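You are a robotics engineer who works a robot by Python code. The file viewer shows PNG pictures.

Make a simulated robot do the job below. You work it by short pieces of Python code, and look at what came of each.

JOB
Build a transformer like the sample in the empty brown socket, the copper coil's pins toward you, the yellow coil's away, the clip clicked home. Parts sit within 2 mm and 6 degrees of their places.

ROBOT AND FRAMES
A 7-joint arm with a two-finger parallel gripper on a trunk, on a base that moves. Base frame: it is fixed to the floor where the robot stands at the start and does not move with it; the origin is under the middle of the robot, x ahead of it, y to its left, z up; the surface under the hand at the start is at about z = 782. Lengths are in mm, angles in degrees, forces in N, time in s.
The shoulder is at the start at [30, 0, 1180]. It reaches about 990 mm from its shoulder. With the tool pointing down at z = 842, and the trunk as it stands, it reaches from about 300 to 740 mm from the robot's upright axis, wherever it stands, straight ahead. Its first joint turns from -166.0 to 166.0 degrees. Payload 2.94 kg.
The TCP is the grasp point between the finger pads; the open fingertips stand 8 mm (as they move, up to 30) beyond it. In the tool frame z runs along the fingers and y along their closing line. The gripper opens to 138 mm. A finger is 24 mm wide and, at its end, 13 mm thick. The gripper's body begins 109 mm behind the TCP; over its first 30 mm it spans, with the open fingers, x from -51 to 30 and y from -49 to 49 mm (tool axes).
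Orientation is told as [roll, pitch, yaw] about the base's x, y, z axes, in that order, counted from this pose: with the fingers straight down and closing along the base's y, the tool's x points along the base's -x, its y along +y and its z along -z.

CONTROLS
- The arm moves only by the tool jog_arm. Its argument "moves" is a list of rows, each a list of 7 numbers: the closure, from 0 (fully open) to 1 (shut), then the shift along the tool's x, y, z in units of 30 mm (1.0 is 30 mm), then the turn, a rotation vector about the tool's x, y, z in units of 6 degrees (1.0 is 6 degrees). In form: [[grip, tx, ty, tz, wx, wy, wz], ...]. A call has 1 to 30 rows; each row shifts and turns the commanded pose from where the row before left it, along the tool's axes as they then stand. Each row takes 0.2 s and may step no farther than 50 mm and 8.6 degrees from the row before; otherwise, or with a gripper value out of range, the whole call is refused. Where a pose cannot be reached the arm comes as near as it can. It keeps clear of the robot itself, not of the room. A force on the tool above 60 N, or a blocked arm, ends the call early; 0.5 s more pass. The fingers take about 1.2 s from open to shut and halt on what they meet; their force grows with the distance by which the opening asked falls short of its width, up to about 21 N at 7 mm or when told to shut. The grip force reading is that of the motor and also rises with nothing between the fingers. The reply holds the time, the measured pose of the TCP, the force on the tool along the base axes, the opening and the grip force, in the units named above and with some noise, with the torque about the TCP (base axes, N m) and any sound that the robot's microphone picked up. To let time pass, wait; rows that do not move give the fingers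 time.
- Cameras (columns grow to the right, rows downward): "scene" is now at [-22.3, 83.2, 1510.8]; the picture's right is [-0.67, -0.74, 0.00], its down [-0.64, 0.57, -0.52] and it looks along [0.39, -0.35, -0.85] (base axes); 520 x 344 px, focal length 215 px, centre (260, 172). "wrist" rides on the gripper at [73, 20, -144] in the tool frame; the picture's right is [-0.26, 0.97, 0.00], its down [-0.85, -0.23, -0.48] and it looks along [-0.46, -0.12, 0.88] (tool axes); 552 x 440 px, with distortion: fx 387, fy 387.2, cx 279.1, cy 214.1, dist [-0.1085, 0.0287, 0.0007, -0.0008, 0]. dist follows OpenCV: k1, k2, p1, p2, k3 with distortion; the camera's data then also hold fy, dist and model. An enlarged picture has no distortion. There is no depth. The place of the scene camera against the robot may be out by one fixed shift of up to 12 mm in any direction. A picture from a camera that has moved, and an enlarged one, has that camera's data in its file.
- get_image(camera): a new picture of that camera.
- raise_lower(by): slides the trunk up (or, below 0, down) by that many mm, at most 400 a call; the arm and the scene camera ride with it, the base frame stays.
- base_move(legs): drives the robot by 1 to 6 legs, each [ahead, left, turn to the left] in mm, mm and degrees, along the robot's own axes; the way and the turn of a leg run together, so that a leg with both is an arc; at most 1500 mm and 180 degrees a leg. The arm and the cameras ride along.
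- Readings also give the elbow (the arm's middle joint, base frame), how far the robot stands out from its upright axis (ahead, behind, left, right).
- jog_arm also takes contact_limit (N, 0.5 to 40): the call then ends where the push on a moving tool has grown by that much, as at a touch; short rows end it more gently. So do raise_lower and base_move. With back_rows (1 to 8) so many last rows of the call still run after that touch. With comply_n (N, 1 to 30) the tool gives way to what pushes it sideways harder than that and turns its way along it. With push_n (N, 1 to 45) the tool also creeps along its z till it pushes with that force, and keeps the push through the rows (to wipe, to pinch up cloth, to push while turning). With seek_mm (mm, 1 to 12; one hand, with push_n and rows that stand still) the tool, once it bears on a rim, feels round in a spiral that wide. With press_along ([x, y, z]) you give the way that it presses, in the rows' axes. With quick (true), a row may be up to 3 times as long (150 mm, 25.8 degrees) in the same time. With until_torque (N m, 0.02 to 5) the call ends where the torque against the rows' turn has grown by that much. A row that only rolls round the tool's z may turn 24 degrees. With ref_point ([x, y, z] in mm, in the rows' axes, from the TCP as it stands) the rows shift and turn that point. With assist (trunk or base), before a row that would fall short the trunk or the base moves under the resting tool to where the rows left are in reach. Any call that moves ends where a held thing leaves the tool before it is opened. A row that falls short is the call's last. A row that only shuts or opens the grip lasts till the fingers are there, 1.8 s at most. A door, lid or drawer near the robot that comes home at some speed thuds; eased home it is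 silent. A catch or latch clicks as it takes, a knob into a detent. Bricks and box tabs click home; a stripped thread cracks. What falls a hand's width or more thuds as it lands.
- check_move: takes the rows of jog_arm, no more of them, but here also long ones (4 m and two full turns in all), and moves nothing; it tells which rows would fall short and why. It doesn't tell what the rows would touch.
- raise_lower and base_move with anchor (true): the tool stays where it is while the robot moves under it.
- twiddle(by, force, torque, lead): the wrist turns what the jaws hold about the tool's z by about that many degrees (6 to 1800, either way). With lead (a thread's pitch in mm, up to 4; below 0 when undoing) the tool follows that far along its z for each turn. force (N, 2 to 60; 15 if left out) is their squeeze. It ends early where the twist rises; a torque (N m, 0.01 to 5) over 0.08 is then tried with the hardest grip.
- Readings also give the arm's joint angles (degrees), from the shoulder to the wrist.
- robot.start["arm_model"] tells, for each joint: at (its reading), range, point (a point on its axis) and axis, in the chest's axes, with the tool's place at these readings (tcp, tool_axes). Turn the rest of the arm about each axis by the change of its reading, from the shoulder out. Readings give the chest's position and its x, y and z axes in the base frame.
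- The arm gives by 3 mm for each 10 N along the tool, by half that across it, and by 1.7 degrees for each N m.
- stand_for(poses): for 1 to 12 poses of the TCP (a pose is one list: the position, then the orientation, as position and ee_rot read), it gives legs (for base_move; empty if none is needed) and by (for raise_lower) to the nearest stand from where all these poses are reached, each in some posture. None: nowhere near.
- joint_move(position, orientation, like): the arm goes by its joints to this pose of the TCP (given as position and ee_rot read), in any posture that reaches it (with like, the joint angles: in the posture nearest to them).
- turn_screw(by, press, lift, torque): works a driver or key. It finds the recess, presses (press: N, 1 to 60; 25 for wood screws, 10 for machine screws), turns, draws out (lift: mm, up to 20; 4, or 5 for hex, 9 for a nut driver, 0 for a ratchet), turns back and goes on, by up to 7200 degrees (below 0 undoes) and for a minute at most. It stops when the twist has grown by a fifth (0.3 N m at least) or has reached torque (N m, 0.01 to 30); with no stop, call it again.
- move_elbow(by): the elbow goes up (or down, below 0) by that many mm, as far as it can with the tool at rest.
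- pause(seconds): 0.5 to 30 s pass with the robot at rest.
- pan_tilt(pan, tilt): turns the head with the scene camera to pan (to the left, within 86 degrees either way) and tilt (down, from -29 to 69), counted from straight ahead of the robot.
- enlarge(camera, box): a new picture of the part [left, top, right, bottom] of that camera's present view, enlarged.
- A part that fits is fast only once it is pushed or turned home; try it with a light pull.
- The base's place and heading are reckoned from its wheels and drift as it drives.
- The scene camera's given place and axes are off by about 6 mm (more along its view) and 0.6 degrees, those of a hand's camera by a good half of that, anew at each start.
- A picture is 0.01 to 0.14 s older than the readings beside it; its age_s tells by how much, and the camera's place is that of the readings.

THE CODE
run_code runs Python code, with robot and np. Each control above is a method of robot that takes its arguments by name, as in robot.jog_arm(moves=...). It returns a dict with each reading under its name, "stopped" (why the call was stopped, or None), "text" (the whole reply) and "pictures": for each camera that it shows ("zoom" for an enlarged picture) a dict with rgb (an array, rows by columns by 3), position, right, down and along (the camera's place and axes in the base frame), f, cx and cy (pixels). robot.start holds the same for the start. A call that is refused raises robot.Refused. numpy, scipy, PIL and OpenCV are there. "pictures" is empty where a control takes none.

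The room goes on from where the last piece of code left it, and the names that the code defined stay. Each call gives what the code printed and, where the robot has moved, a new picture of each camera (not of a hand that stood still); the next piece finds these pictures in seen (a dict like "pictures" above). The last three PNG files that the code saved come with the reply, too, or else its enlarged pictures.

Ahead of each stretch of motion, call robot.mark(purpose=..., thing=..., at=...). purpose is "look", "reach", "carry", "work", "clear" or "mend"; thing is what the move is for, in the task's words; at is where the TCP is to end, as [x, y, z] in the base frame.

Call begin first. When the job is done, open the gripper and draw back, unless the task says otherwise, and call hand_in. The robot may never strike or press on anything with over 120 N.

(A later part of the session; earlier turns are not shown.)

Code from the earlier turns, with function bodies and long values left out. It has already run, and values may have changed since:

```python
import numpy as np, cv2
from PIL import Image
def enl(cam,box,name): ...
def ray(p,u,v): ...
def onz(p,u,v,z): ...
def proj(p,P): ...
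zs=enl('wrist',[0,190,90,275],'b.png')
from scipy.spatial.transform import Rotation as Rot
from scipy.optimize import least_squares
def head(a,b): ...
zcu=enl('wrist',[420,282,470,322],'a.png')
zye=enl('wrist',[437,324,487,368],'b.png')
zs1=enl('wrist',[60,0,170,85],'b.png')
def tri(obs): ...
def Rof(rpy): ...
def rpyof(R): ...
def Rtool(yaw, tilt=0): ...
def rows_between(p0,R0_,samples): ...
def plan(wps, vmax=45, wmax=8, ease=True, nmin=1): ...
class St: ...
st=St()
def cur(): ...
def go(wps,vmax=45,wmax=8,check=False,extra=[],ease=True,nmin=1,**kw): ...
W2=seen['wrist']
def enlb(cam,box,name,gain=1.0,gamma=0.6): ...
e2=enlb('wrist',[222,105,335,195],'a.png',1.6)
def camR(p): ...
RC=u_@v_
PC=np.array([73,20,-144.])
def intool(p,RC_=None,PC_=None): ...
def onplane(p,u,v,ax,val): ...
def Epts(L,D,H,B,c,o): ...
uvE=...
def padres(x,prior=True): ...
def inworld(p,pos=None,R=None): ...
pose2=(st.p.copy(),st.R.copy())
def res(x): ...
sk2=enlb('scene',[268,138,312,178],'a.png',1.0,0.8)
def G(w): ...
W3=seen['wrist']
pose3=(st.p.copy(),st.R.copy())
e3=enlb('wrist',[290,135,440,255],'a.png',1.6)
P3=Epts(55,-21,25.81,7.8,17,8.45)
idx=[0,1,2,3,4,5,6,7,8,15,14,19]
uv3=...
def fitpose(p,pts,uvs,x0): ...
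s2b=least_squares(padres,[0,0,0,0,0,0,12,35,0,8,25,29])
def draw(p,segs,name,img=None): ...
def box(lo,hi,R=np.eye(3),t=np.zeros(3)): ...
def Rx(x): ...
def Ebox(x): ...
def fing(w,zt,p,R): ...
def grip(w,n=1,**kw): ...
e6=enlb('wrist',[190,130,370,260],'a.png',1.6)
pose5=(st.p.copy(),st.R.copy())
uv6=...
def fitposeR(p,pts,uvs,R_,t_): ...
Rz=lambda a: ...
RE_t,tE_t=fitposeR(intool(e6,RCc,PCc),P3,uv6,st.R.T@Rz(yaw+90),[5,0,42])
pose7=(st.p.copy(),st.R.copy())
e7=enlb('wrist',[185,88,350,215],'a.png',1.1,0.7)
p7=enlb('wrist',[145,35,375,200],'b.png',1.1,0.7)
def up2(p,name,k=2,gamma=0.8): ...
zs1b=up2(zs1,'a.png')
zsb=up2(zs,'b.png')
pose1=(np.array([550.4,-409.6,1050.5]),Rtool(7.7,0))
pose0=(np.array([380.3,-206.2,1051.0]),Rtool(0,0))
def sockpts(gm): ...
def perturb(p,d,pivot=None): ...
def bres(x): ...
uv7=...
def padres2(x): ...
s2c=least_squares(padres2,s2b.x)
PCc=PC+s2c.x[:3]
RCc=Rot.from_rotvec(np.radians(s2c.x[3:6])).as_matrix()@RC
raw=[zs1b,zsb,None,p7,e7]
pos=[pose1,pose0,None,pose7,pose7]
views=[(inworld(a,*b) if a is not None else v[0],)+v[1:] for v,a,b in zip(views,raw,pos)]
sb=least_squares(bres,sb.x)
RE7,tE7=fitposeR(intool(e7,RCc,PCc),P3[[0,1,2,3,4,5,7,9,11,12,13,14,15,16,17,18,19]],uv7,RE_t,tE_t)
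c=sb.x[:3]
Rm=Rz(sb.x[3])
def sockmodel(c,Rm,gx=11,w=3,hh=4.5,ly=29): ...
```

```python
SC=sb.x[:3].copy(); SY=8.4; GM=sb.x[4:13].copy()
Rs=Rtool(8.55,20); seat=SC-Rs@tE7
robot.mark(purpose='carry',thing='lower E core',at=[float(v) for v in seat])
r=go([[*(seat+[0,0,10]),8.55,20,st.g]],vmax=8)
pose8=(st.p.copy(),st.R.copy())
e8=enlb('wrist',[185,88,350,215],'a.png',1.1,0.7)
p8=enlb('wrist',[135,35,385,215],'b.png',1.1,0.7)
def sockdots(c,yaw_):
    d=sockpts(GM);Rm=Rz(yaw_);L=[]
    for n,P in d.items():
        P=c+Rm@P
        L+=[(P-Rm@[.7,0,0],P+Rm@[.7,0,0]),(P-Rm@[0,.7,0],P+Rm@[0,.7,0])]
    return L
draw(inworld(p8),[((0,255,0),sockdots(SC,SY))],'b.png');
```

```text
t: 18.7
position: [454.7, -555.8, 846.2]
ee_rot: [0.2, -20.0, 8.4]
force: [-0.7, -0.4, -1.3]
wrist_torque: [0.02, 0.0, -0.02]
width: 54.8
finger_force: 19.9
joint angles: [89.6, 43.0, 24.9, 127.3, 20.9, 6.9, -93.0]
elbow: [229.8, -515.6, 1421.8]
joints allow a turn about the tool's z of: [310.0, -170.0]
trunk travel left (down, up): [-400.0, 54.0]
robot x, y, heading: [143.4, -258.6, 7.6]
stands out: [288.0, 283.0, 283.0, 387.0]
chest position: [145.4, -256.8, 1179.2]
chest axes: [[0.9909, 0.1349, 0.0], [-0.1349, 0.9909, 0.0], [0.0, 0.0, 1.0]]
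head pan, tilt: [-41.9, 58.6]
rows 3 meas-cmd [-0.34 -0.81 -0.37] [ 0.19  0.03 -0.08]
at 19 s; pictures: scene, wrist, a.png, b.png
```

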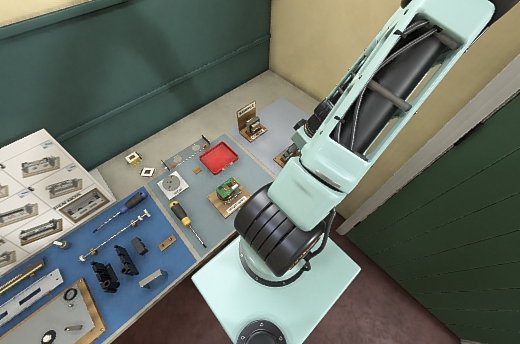

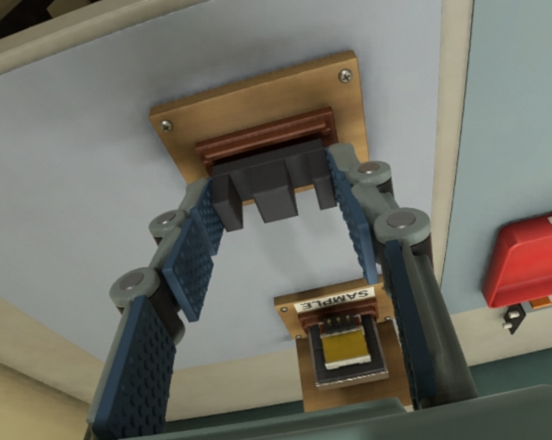

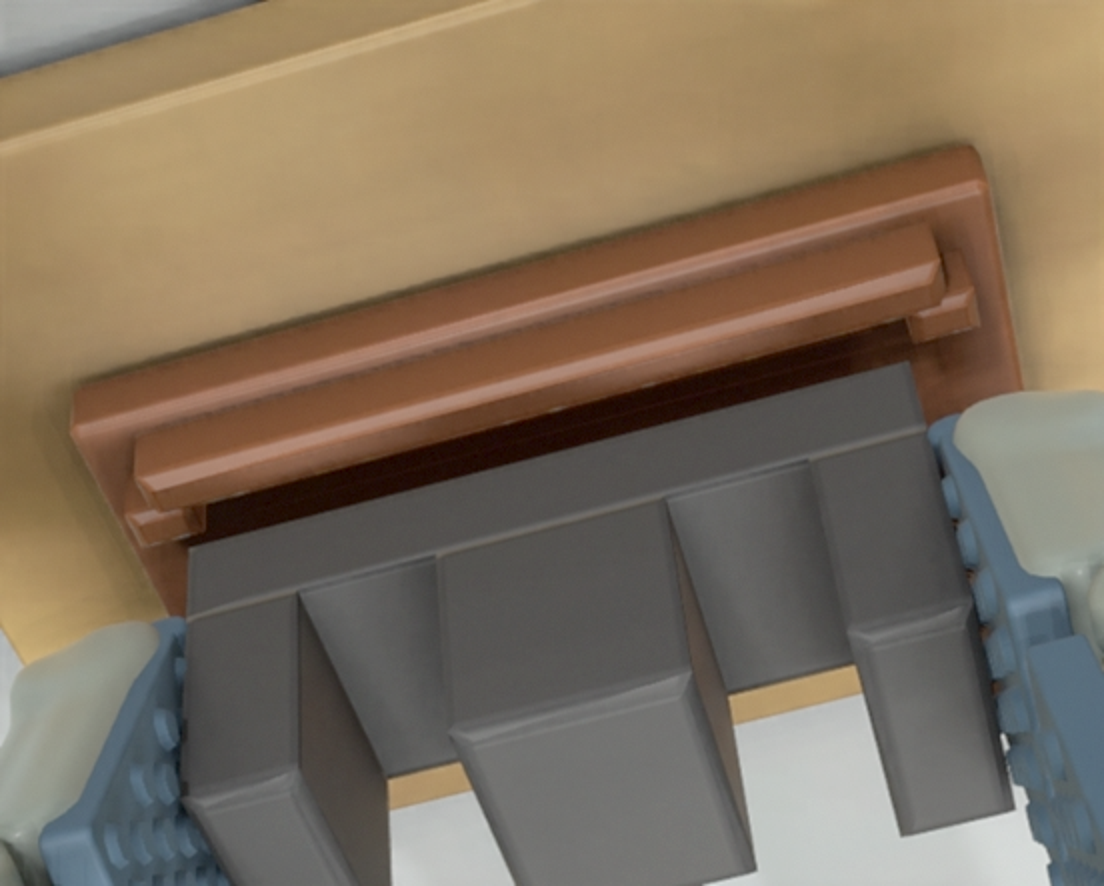

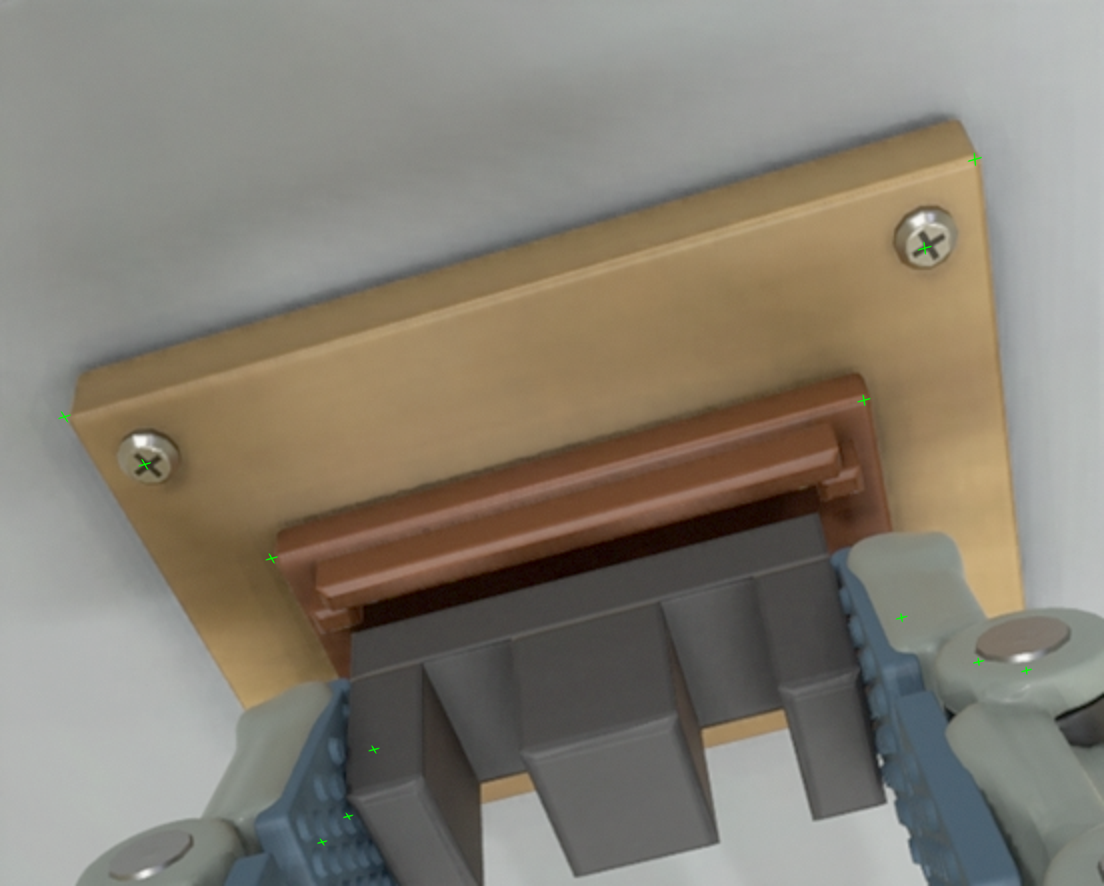

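```python
r=go([[*(seat+[0,0.3,-1.5]),8.55,20,st.g]],vmax=2.5,ease=False,contact_limit=5)
e9=enlb('wrist',[185,88,350,215],'a.png',1.1,0.7)
p9=enlb('wrist',[125,35,395,225],'b.png',1.1,0.7)
draw(inworld(p9),[((0,255,0),sockdots(SC,SY))],'b.png');
```

```text
t: 20.3
position: [455.8, -554.6, 836.0]
ee_rot: [0.2, -20.0, 8.5]
force: [-0.6, -0.3, 1.2]
wrist_torque: [-0.01, 0.02, -0.02]
width: 54.8
finger_force: 19.9
joint angles: [89.6, 44.7, 24.9, 127.1, 20.5, 5.5, -93.2]
elbow: [225.9, -523.1, 1414.5]
joints allow a turn about the tool's z of: [320.0, -170.0]
trunk travel left (down, up): [-400.0, 54.0]
robot x, y, heading: [143.4, -258.6, 7.6]
stands out: [288.0, 283.0, 283.0, 386.0]
chest position: [145.4, -256.7, 1179.2]
chest axes: [[0.9909, 0.1349, 0.0], [-0.1349, 0.9909, -0.0001], [0.0, 0.0, 1.0]]
head pan, tilt: [-41.9, 58.6]
stopped in row 5: the force on the tool changed by as much as was asked; the commanded pose now lies on the row's line, as far along as the tool got
rows 5 meas-cmd [0.76 0.09 0.93] [0.19 0.03 0.02]
at 20 s; pictures: scene, wrist, a.png, b.png
```

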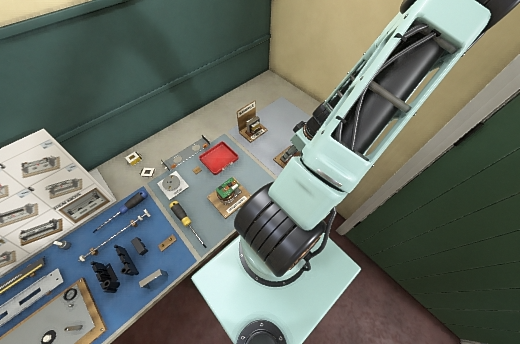

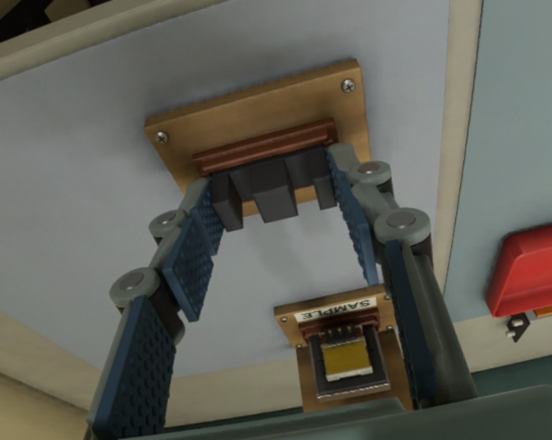

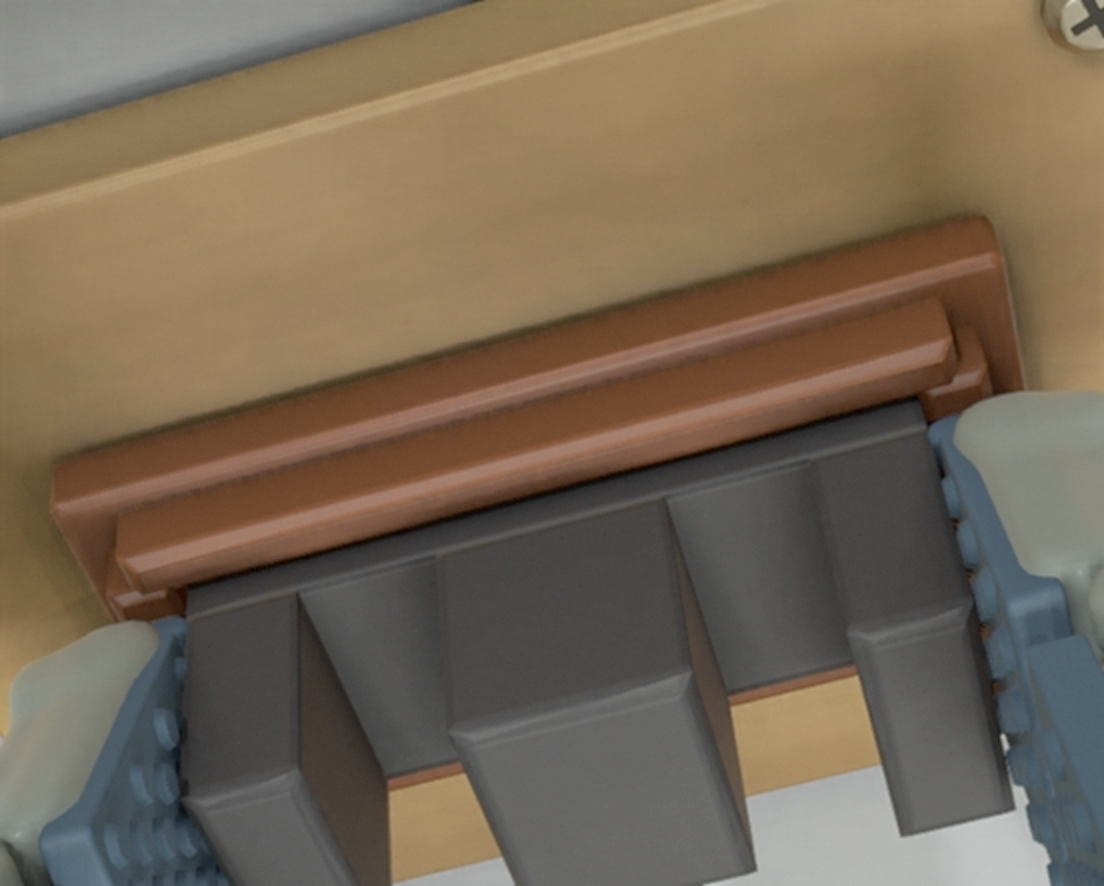

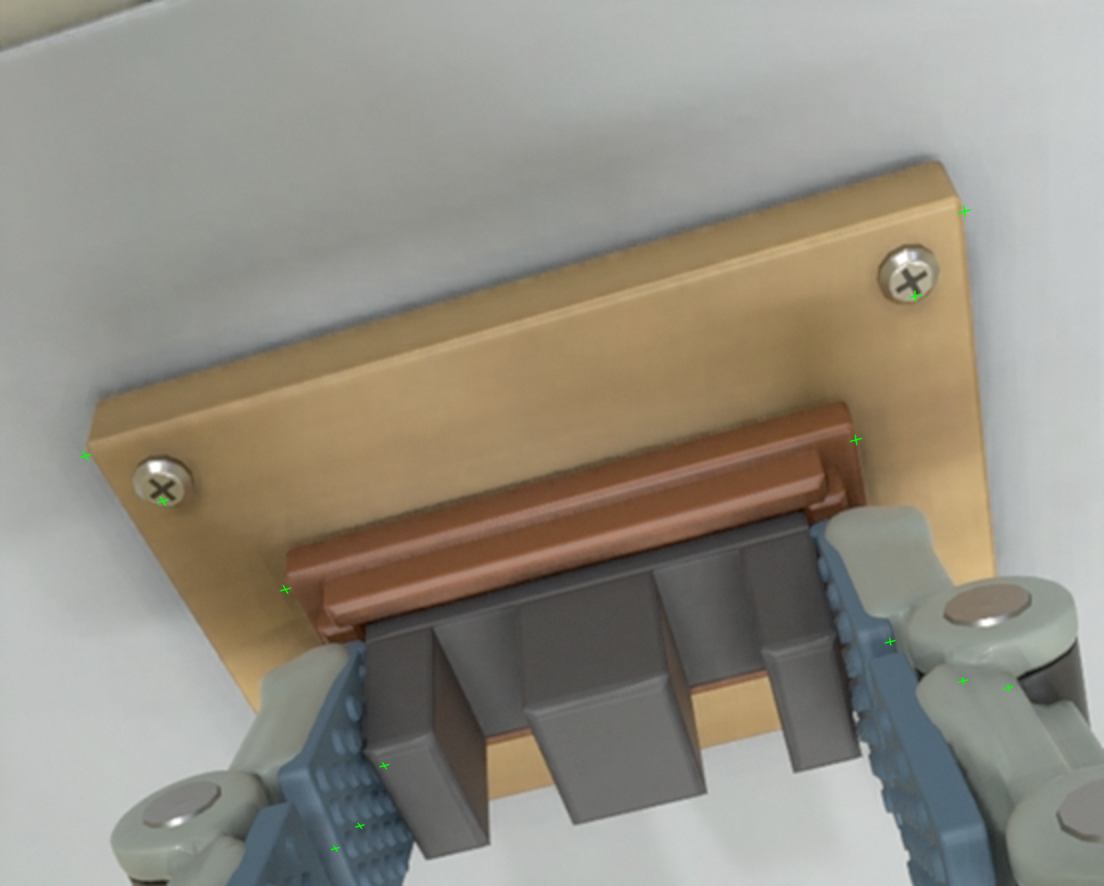

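```python
def locate(p,ob,pos=None,R=None,free_yaw=True):
    # tool position/yaw offset so that the socket's marks fit
    pos=st.p if pos is None else pos; R=st.R if R is None else R
    d=sockpts(GM);Rm=Rz(SY)
    def res(x):
        q=inworld(p,pos+x[:3],Rot.from_rotvec(np.radians(x[3:6])).as_matrix()@R)
        return np.r_[np.concatenate([(proj(q,SC+Rm@d[n])-uv)/(1.2 if n[0]=='s' else 3.0) for n,uv in ob.items()]),x[3:5]/0.2,x[5]/0.5]
    s=least_squares(res,np.zeros(6));print('offset',s.x,'res',s.fun.std(),np.abs(s.fun).max())
    return pos+s.x[:3],Rot.from_rotvec(np.radians(s.x[3:6])).as_matrix()@R
locate(p7,{'sFR':(134,465),'sFL':(934,238),'pFR':(54,415),'pFL':(986,148),'bFR':(265,562),'bFL':(875,397)},*pose7)
locate(p8,{'sFR':(147,465),'sFL':(928,246),'pFR':(68,417),'pFL':(977,158),'bFR':(275,558),'bFL':(866,400)},*pose8)
pp,RR=locate(p9,{'sFR':(162,489),'sFL':(911,281),'pFR':(87,445),'pFL':(960,198),'bFR':(286,579),'bFL':(852,428)})
print('E rel socket',Rz(SY).T@(pp+RR@tE7-SC))
zcub=up2(zcu,'a.png');zyeb=up2(zye,'b.png')
cu9=enlb('scene',[138,162,160,182],'c.png',1,0.8)
```

```text
offset [-0.12 -0.03  0.21 -0.02  0.    0.11] res 0.3157813194842321 0.6252268432085278
offset [ 0.11 -0.41 -0.23  0.01  0.   -0.15] res 0.2527972068760709 0.3880965908038358
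offset [ 0.63 -0.01  1.65  0.01  0.02 -0.21] res 0.3660482155174812 0.7020962701576158
E rel socket [0.66 0.17 0.15]
at 20 s; pictures: a.png, b.png, c.png
```

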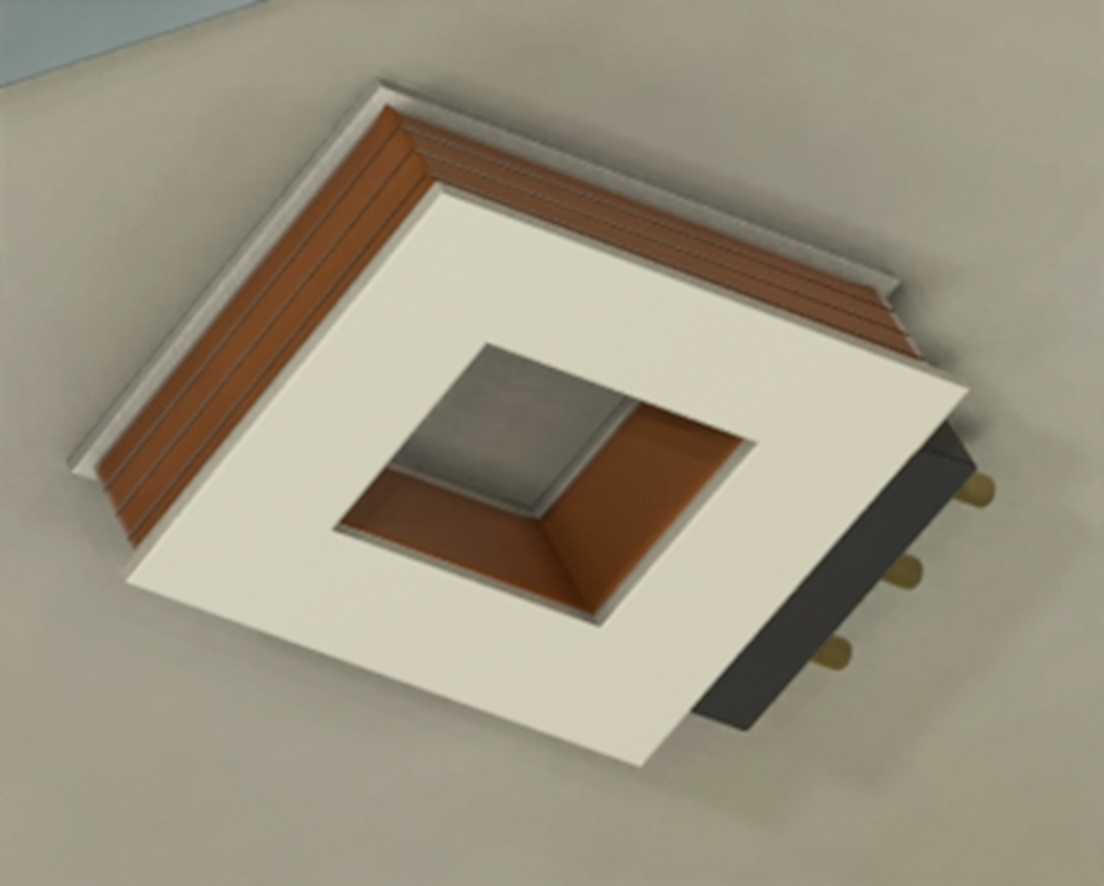

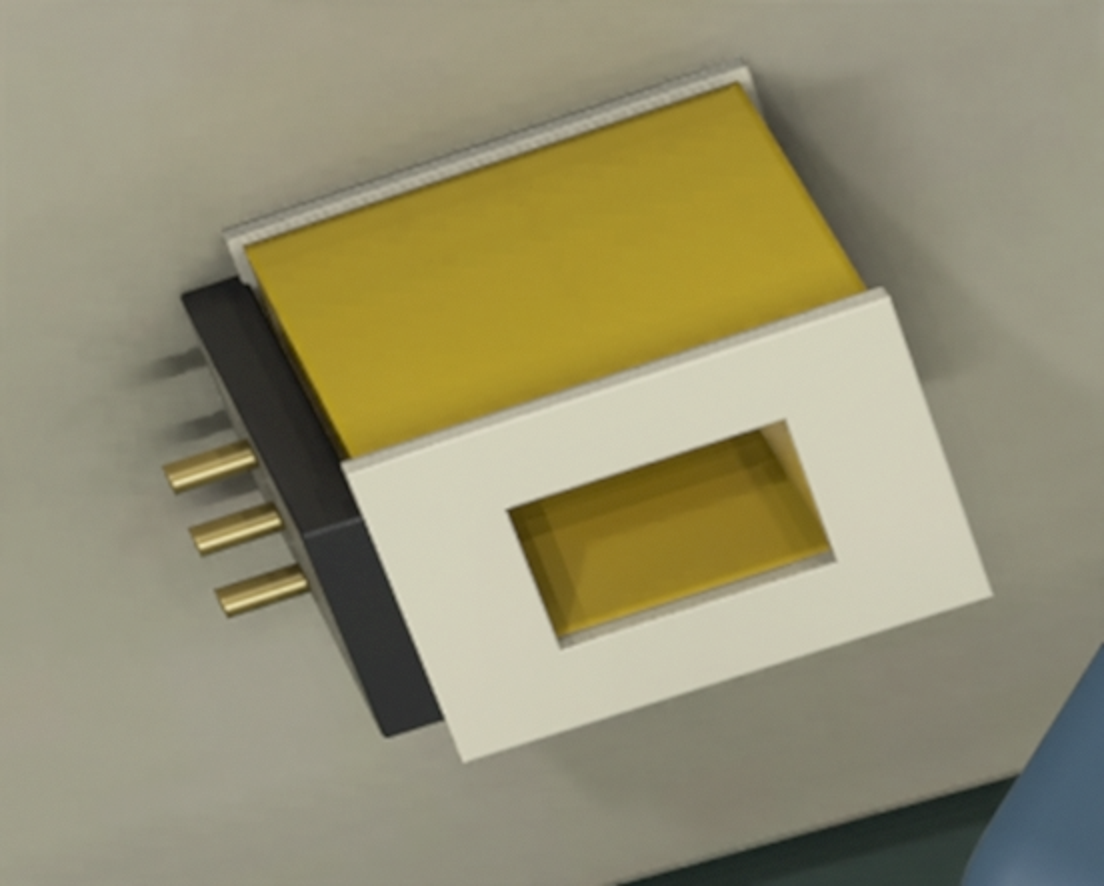

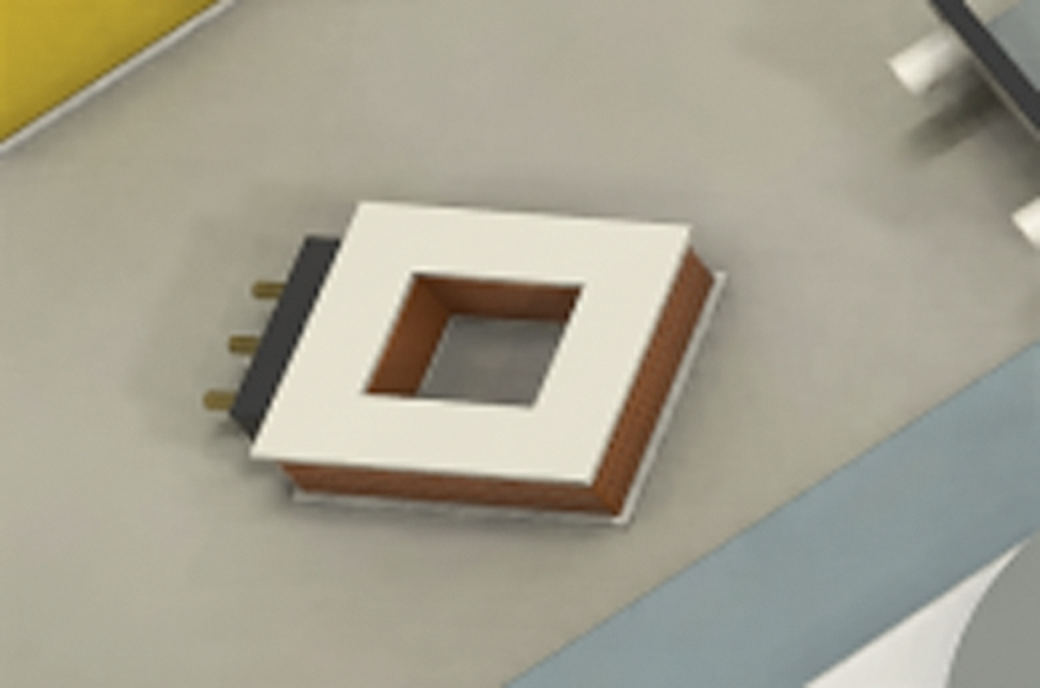

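```python
st.p=pp.copy()-[0.4,0,0.2]
TZ=779.2
def coilpts(a,b,h,ha,hb):
    d={}
    for n,i,j in [('pp',1,1),('pm',1,-1),('mp',-1,1),('mm',-1,-1)]:
        d['t'+n]=np.array([i*a,j*b,h]);d['b'+n]=np.array([i*a,j*b,0]);d['h'+n]=np.array([i*ha,j*hb,h])
    return d
def fitcoil(p,ob,x0):
    def res(x):
        d=coilpts(*x[3:8]);Rm=Rz(x[2]);c=np.array([x[0],x[1],TZ])
        return np.concatenate([proj(p,c+Rm@d[n])-uv for n,uv in ob.items()])
    s=least_squares(res,x0);print(s.x,s.fun.std(),np.abs(s.fun).max());return s.x
v0=lambda p:perturb(inworld(p,*pose0),sb.x[19:25])
cu0=fitcoil(v0(zcub),{'tmm':(125,581),'tmp':(441,196),'tpp':(970,389),'tpm':(641,768),'hmm':(333,529),'hmp':(488,343),'hpp':(759,441),'hpm':(601,626),'bmm':(66,463),'bmp':(381,78),'bpp':(896,272)},[710,-60,50,21,18,13,11,9])
ye0=fitcoil(v0(zyeb),{'tpm':(345,471),'tmm':(890,297),'tmp':(994,595),'tpp':(465,763),'hpm':(505,510),'hmm':(787,418),'hmp':(837,561),'hpp':(560,650),'bpm':(222,231),'bmm':(746,61)},[805,-32,-77,21,18,23,11,9])
print('cu corner from close views',onz(inworld(W3,*pose3),411.5,53.5,TZ+cu0[5]),onz(inworld(W2,*pose2),381,47,TZ+cu0[5]),'pred',np.array([cu0[0],cu0[1],TZ])+Rz(cu0[2])@coilpts(*cu0[3:])['tpp'])
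print('ye corners',onz(inworld(W3,*pose3),118,89,TZ+ye0[5]),onz(inworld(W3,*pose3),222.5,82,TZ+ye0[5]),'pred',[np.array([ye0[0],ye0[1],TZ])+Rz(ye0[2])@coilpts(*ye0[3:])[k] for k in ('tmp','tmm')])
```

```text
[720.87 -51.76  50.9   21.17  18.4   11.71  10.93   8.9 ] 1.4221637782251397 3.6863490708287827
[813.48 -24.92 -78.72  21.16  18.61  24.55  11.02   8.9 ] 1.261544208488599 2.4655546208723536
cu corner from close views [717.18 -23.84 790.91] [715.18 -25.61 790.91] pred [719.95 -23.73 790.91]
ye corners [823.51  -0.28 803.75] [787.69  -7.51 803.75] pred [array([827.59,  -0.53, 803.75]), array([791.09,  -7.81, 803.75])]
at 20 s; pictures: none, as the robot has not moved
```

```python
W3w=inworld(W3,*pose3)
print('mats',onz(W3w,495,45,781),onz(W3w,513,0,781),onz(W3w,551,48,781),onz(W3w,480,78,781))
def scn(p): return perturb(p,sb.x[25:31])
a=enlb('scene',[125,145,190,200],'a.png',1,0.8)
cu=np.array([717.5,-52.5,TZ]);hd=50.9
gcu=cu+Rz(hd)@[-24.5,0,32]
off=np.r_[onz(scn(cu9),472,340,TZ+11.7)[:2]-cu[:2],0];print(off)
draw(scn(a),[((255,0,0),fing(52,30,gcu+off,Rtool(hd-180,0)))],'a.png')
def go(wps,vmax=45,wmax=8.2,check=False,extra=[],pre=[],ease=True,nmin=1,**kw):
    c=cur()
    if pre: c[5]=pre[-1]
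    sm=[(st.p,st.R,g) for g in pre]+plan([c]+[list(w) for w in wps],vmax,wmax,ease,nmin)
    sm+= [(sm[-1][0],sm[-1][1],g) for g in extra]
    rows=rows_between(st.p,st.R,sm)
    if check:
        print(len(rows),robot.check_move(moves=rows)['text']); return
    r=robot.jog_arm(moves=rows,**kw)
    w=wps[-1]; st.p=np.array(w[:3],float); st.yaw=w[3]; st.tilt=w[4]; st.g=sm[-1][2]; st.R=Rtool(st.yaw,st.tilt)
    st.r=r; st.log.append((st.p.copy(),st.R.copy(),r))
    print('\n'.join(l for l in r['text'].split('\n') if not l.startswith(('trunk','robot x','stands','chest','head','elbow'))))
    print('rows',len(rows),'meas-cmd',np.array(r['position'])-st.p,np.degrees(Rot.from_matrix(Rof(r['ee_rot'])@st.R.T).as_rotvec()))
    return r
wp=[[*(st.p+[-3,0,40]),8.5,19,G(68)],[490,-480,940,-20,12,G(64)],[630,-230,935,-90,3,G(56)],[*(gcu+[0,-8,62]),-125,0,G(52)],[*(gcu+[0,0,32]),hd-180,0,G(52)]]
go(wp,pre=[G(68)],check=True)
```

```text
mats [676.73 -30.85 781.  ] [679.91 -48.96 781.  ] [649.46 -35.15 781.  ] [674.88 -15.55 781.  ]
[3.2  0.56 0.  ]
21 every row is in reach
at 20 s; pictures: scene, wrist, a.png
```

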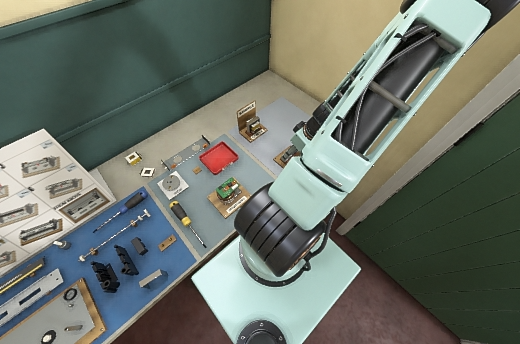

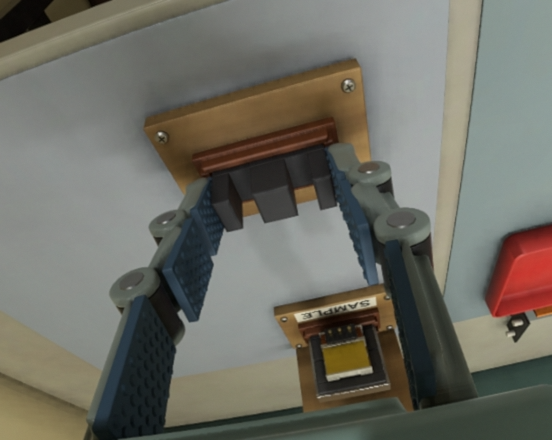

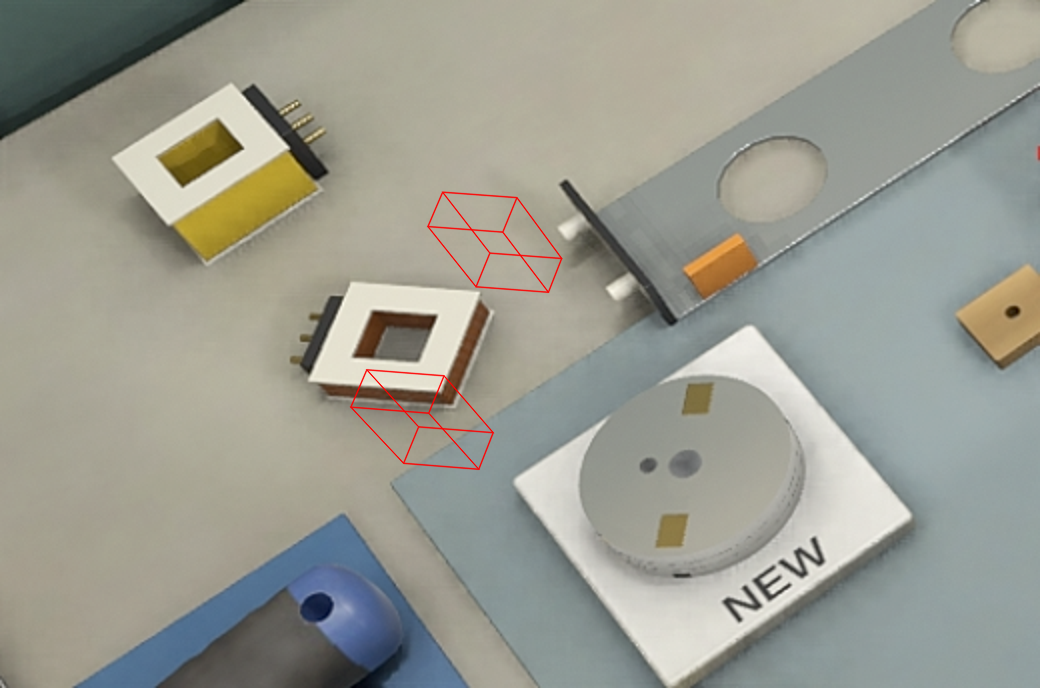

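```python
robot.mark(purpose='clear',thing='lower E core',at=[float(v) for v in st.p+[-3,0,40]])
r=grip(68)
wp=[[*(st.p+[-3,0,40]),8.5,19,G(68)],[490,-480,940,-20,12,G(64)],[630,-230,935,-90,3,G(54)],[*(gcu+[0,-8,62]),-125,0,G(48)],[*(gcu+[0,0,30]),hd-180,0,G(48)]]
robot.mark(purpose='reach',thing='copper coil',at=[float(v) for v in gcu])
r=go(wp)
pose10=(st.p.copy(),st.R.copy())
c10=enlb('wrist',[200,60,370,230],'a.png',1.0,0.8)
h10=enlb('scene',[125,145,190,200],'b.png',1,0.8)
```

```text
t: 20.9
position: [455.8, -554.5, 835.9]
ee_rot: [0.2, -20.0, 8.5]
force: [-0.9, 0.0, 0.1]
mean force: [-0.2, -0.33, 0.0]
wrist_torque: [-0.01, 0.01, -0.02]
width: 67.2
finger_force: 0.0
joint angles: [89.6, 44.6, 25.0, 127.1, 20.5, 5.5, -93.2]
elbow: [225.9, -523.1, 1414.5]
joints allow a turn about the tool's z of: [320.0, -170.0]
trunk travel left (down, up): [-400.0, 54.0]
robot x, y, heading: [143.4, -258.6, 7.6]
stands out: [288.0, 283.0, 283.0, 393.0]
chest position: [145.4, -256.7, 1179.2]
chest axes: [[0.9909, 0.1349, 0.0], [-0.1349, 0.9909, 0.0], [0.0, 0.0, 1.0]]
head pan, tilt: [-41.9, 58.6]
t: 25.5
position: [701.0, -72.5, 840.7]
ee_rot: [-0.2, -0.1, -129.4]
force: [0.0, 0.7, 0.4]
wrist_torque: [0.0, -0.03, 0.01]
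width: 48.2
finger_force: 0.0
joint angles: [-36.0, 61.4, -37.9, 87.0, 46.4, 48.4, 117.7]
joints allow a turn about the tool's z of: [60.0, -360.0]
rows 20 meas-cmd [-1.05 -0.99 -0.5 ] [ 0.05  0.22 -0.3 ]
at 26 s; pictures: scene, wrist, a.png, b.png
```

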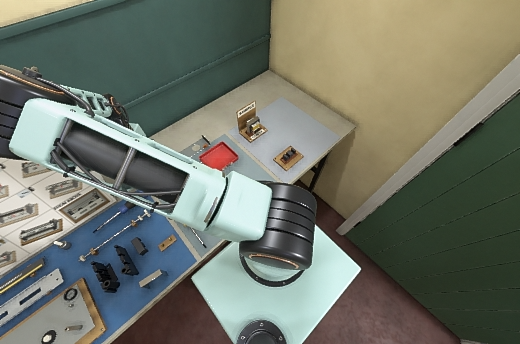

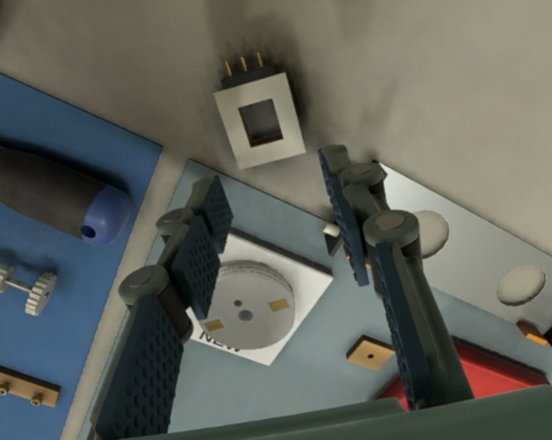

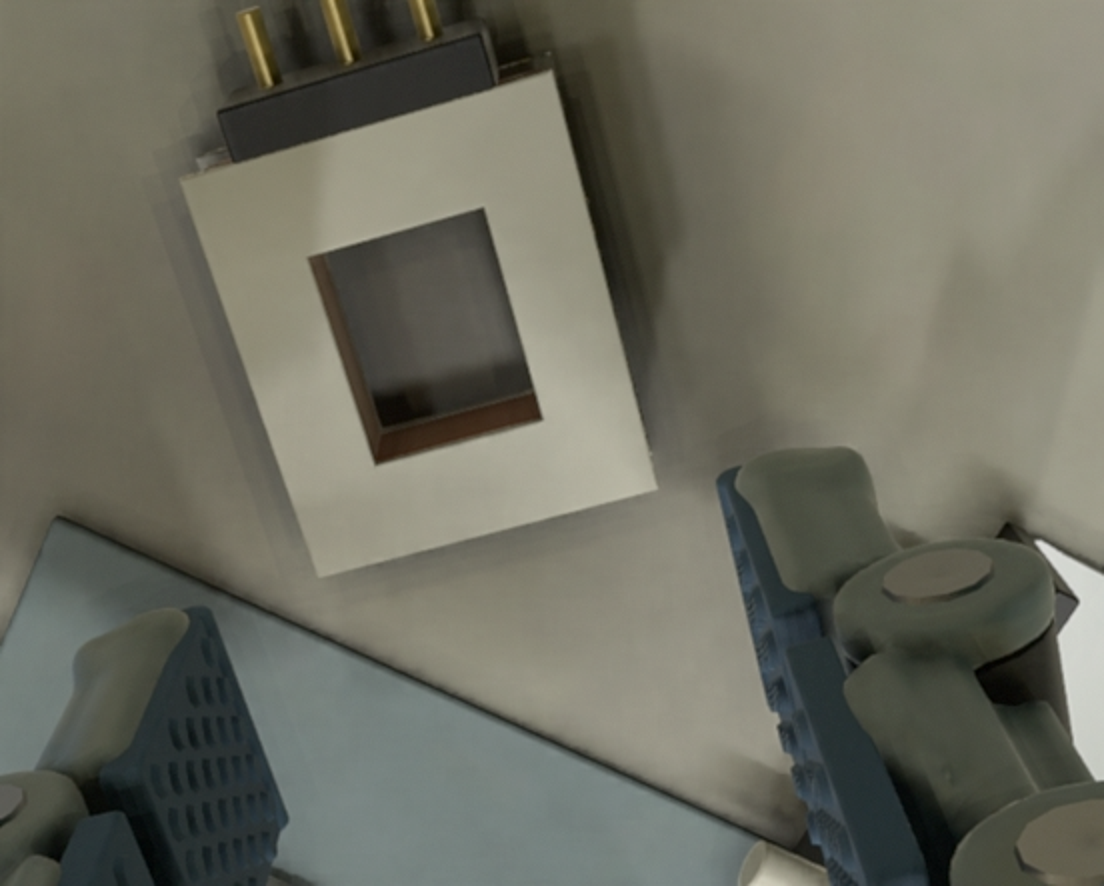

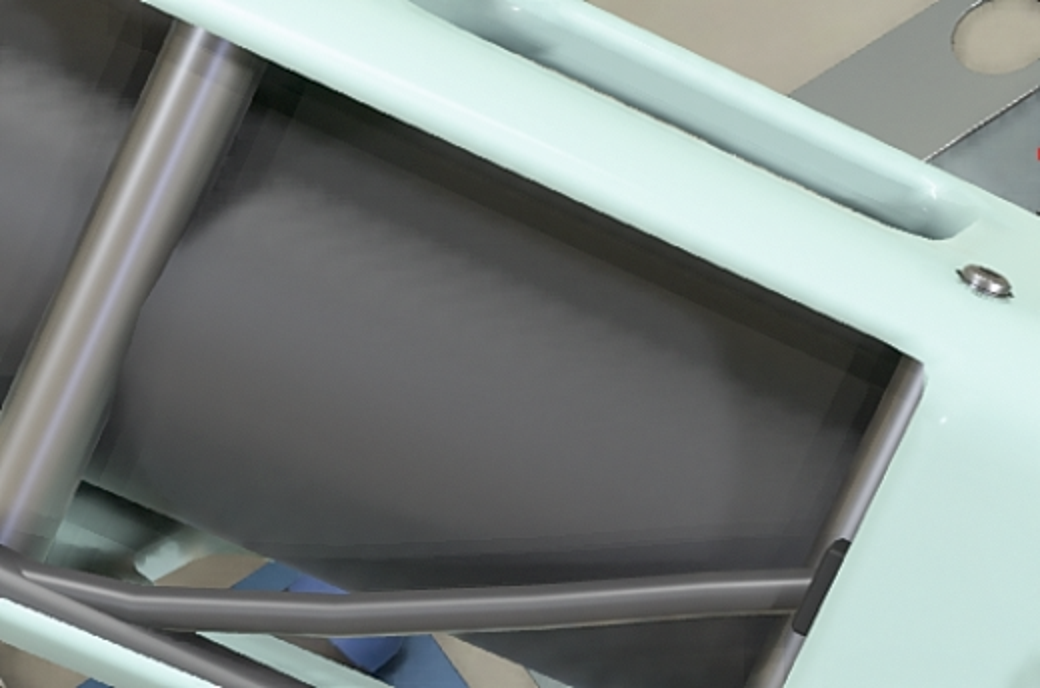

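```python
ob10={'tpm':(179,180),'tpp':(553,68),'tmp':(658,489),'tmm':(319,577),'hpm':(307,257),'hpp':(485,206),'hmp':(543,419),'hmm':(376,465)}
ob10={'tpp':(179,180),'tpm':(553,68),'tmm':(658,489),'tmp':(319,577),'hpp':(307,257),'hpm':(485,206),'hmm':(543,419),'hmp':(376,465)}
c10w=inworld(c10)
def res(x):
    d=coilpts(x[3],x[4],11.7,x[5],x[6]);Rm=Rz(x[2]);c=np.array([x[0],x[1],TZ])
    return np.concatenate([proj(c10w,c+Rm@d[n])-uv for n,uv in ob10.items()])
s=least_squares(res,[717,-52,50,21,18,11,9]);print(s.x,s.fun.std(),np.abs(s.fun).max())
cu=np.array([s.x[0],s.x[1],TZ]);hd=s.x[2]
gcu=cu+Rz(hd)@[-24.5,0,32];print(gcu)
print('white pins', tri([(scn(a),562,232),(scn(a),562,232.1)])[1] if 0 else '', onz(scn(a),562,232,790)-off,onz(scn(a),610,293,790)-off, tri([(scn(a),610,293),(c10w,750,875)]))
print('bracket',tri([(scn(a),563,182),(c10w,1077,600)]))
print('finger corners',[gcu+Rtool(hd-180,0)@np.array([i,37,30]) for i in (12,-12)])
k10=enlb('scene',[270,138,310,176],'b.png',1,0.8)
```

```text
[718.36 -51.87  51.2   21.08  18.37  10.87   8.9 ] 0.7929692837214974 1.5537270897817734
[703.   -70.96 811.2 ]
white pins  [ 726.77 -110.14  790.  ] [ 695.75 -114.46  790.  ] (array([ 692.04, -113.89,  797.83]), [0.8, 0.8])
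bracket (array([ 737.33, -117.73,  802.51]), [0.25, 0.25])
finger corners [array([739.36, -84.8 , 781.2 ]), array([ 724.32, -103.5 ,  781.2 ])]
at 26 s; pictures: b.png
```

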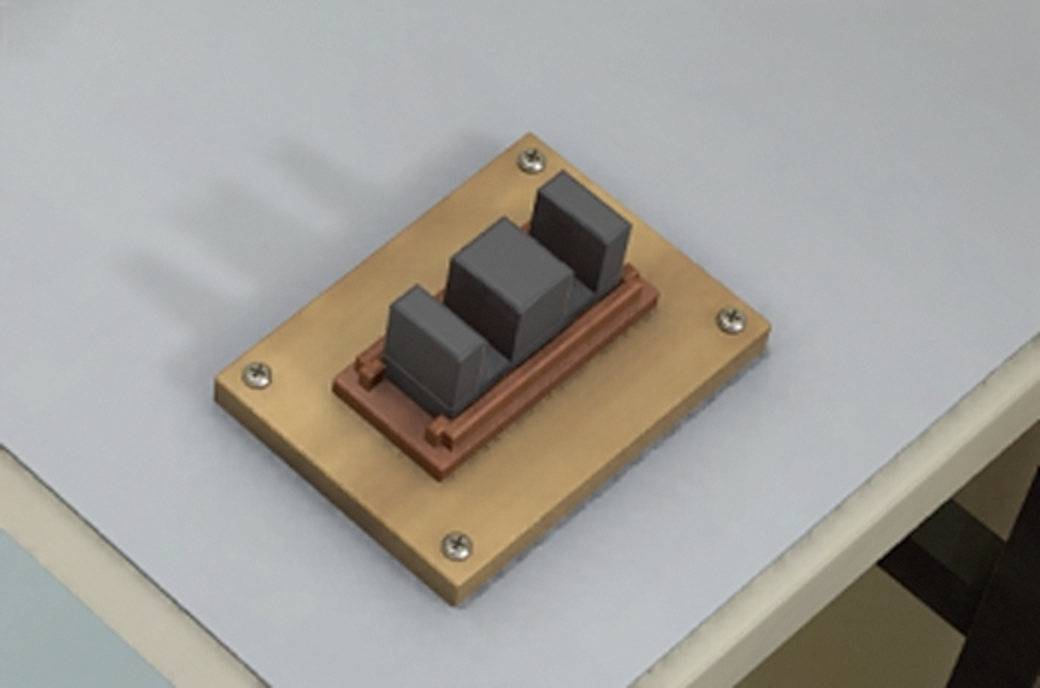

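```python
gcu[2]=811.6
robot.mark(purpose='reach',thing='copper coil',at=[float(v) for v in gcu])
r=go([[*(gcu+[0,0,16]),hd-180,0,G(45)],[*gcu,hd-180,0,G(45)]],vmax=14,contact_limit=4)
c11=enlb('wrist',[190,60,370,230],'a.png',1.0,0.8)
def coilbox(c,Rm,h,a=21.08,b=18.37,ha=10.88,hb=8.9):
    return box((-a,-b,0),(a,b,h),Rm,c)+box((-ha,-hb,0),(ha,hb,h),Rm,c)
draw(inworld(c11),[((255,0,0),coilbox(cu,Rz(hd),11.7))],'a.png');
```

```text
t: 27.6
position: [704.1, -71.8, 812.3]
ee_rot: [-0.3, -0.1, -128.7]
force: [0.3, -0.3, 0.6]
wrist_torque: [0.02, -0.01, 0.03]
width: 45.2
finger_force: 0.0
joint angles: [-34.7, 64.5, -36.0, 85.6, 47.6, 46.2, 116.6]
joints allow a turn about the tool's z of: [60.0, -360.0]
stopped in row 4: the force on the tool changed by as much as was asked; the commanded pose now lies on the row's line, as far along as the tool got
rows 4 meas-cmd [ 1.1  -0.84  0.7 ] [0.11 0.3  0.1 ]
at 28 s; pictures: scene, wrist, a.png
```

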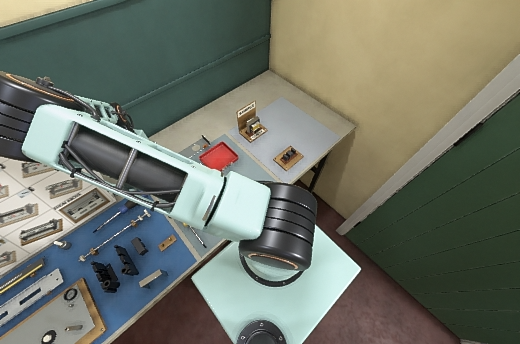

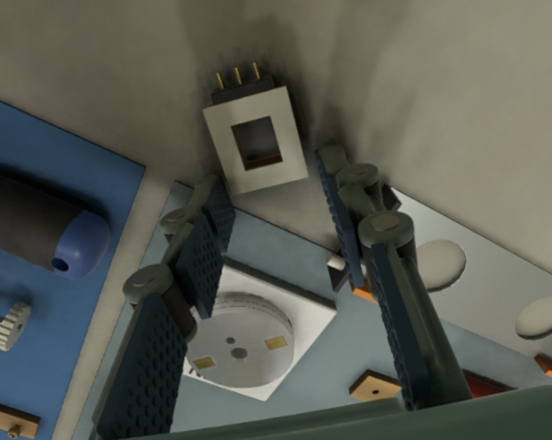

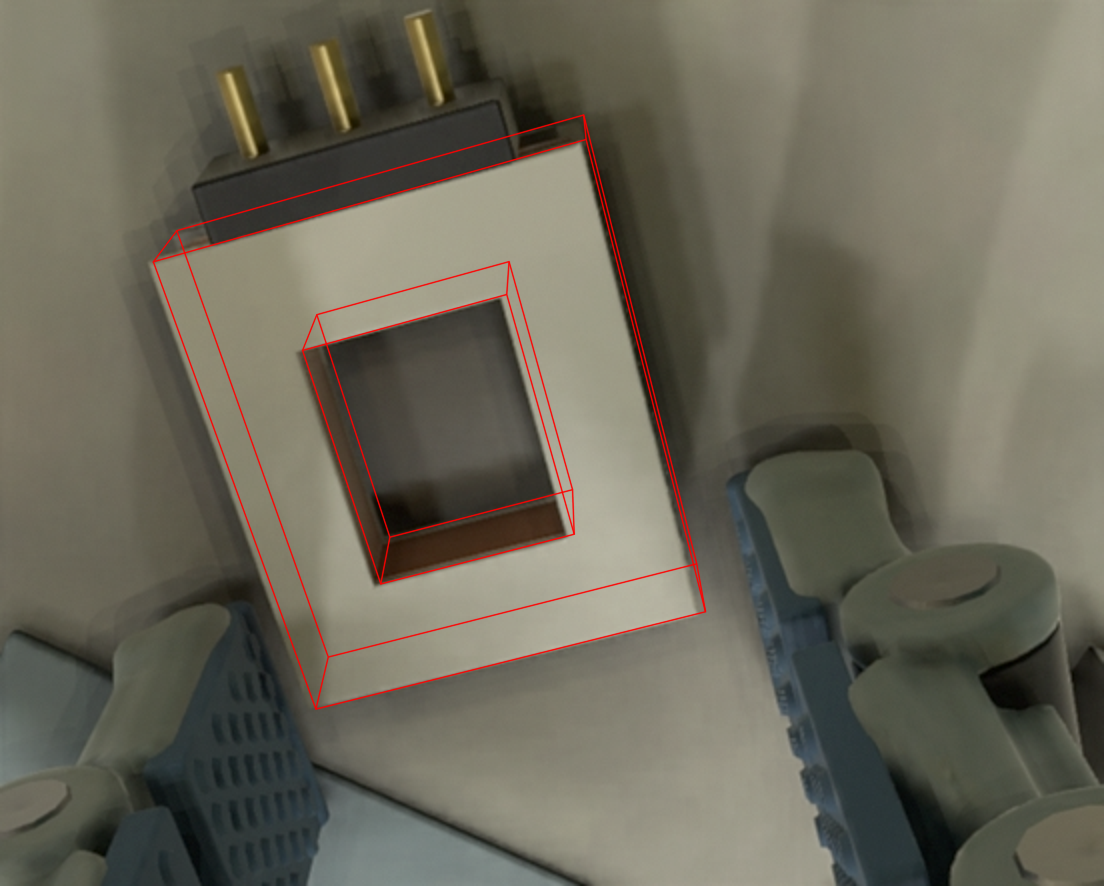

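```python
r=go([[*(gcu+[0,0,1.0]),hd-180,0,G(45)]],extra=[G(27),G(27)])
c12=enlb('wrist',[190,60,370,230],'a.png',1.0,0.8)
draw(inworld(c12),[((255,0,0),coilbox(cu,Rz(hd),11.7))],'b.png');
```

```text
t: 28.6
position: [703.6, -70.6, 813.1]
ee_rot: [-0.3, -0.1, -128.7]
force: [0.3, 0.3, 0.2]
mean force: [-0.85, -0.17, -0.13]
wrist_torque: [0.01, 0.01, -0.01]
width: 36.0
finger_force: 17.7
joint angles: [-34.7, 64.4, -36.0, 85.7, 47.6, 46.3, 116.6]
joints allow a turn about the tool's z of: [60.0, -360.0]
rows 4 meas-cmd [0.6  0.36 0.5 ] [0.11 0.3  0.1 ]
at 29 s; pictures: scene, wrist, a.png, b.png
```

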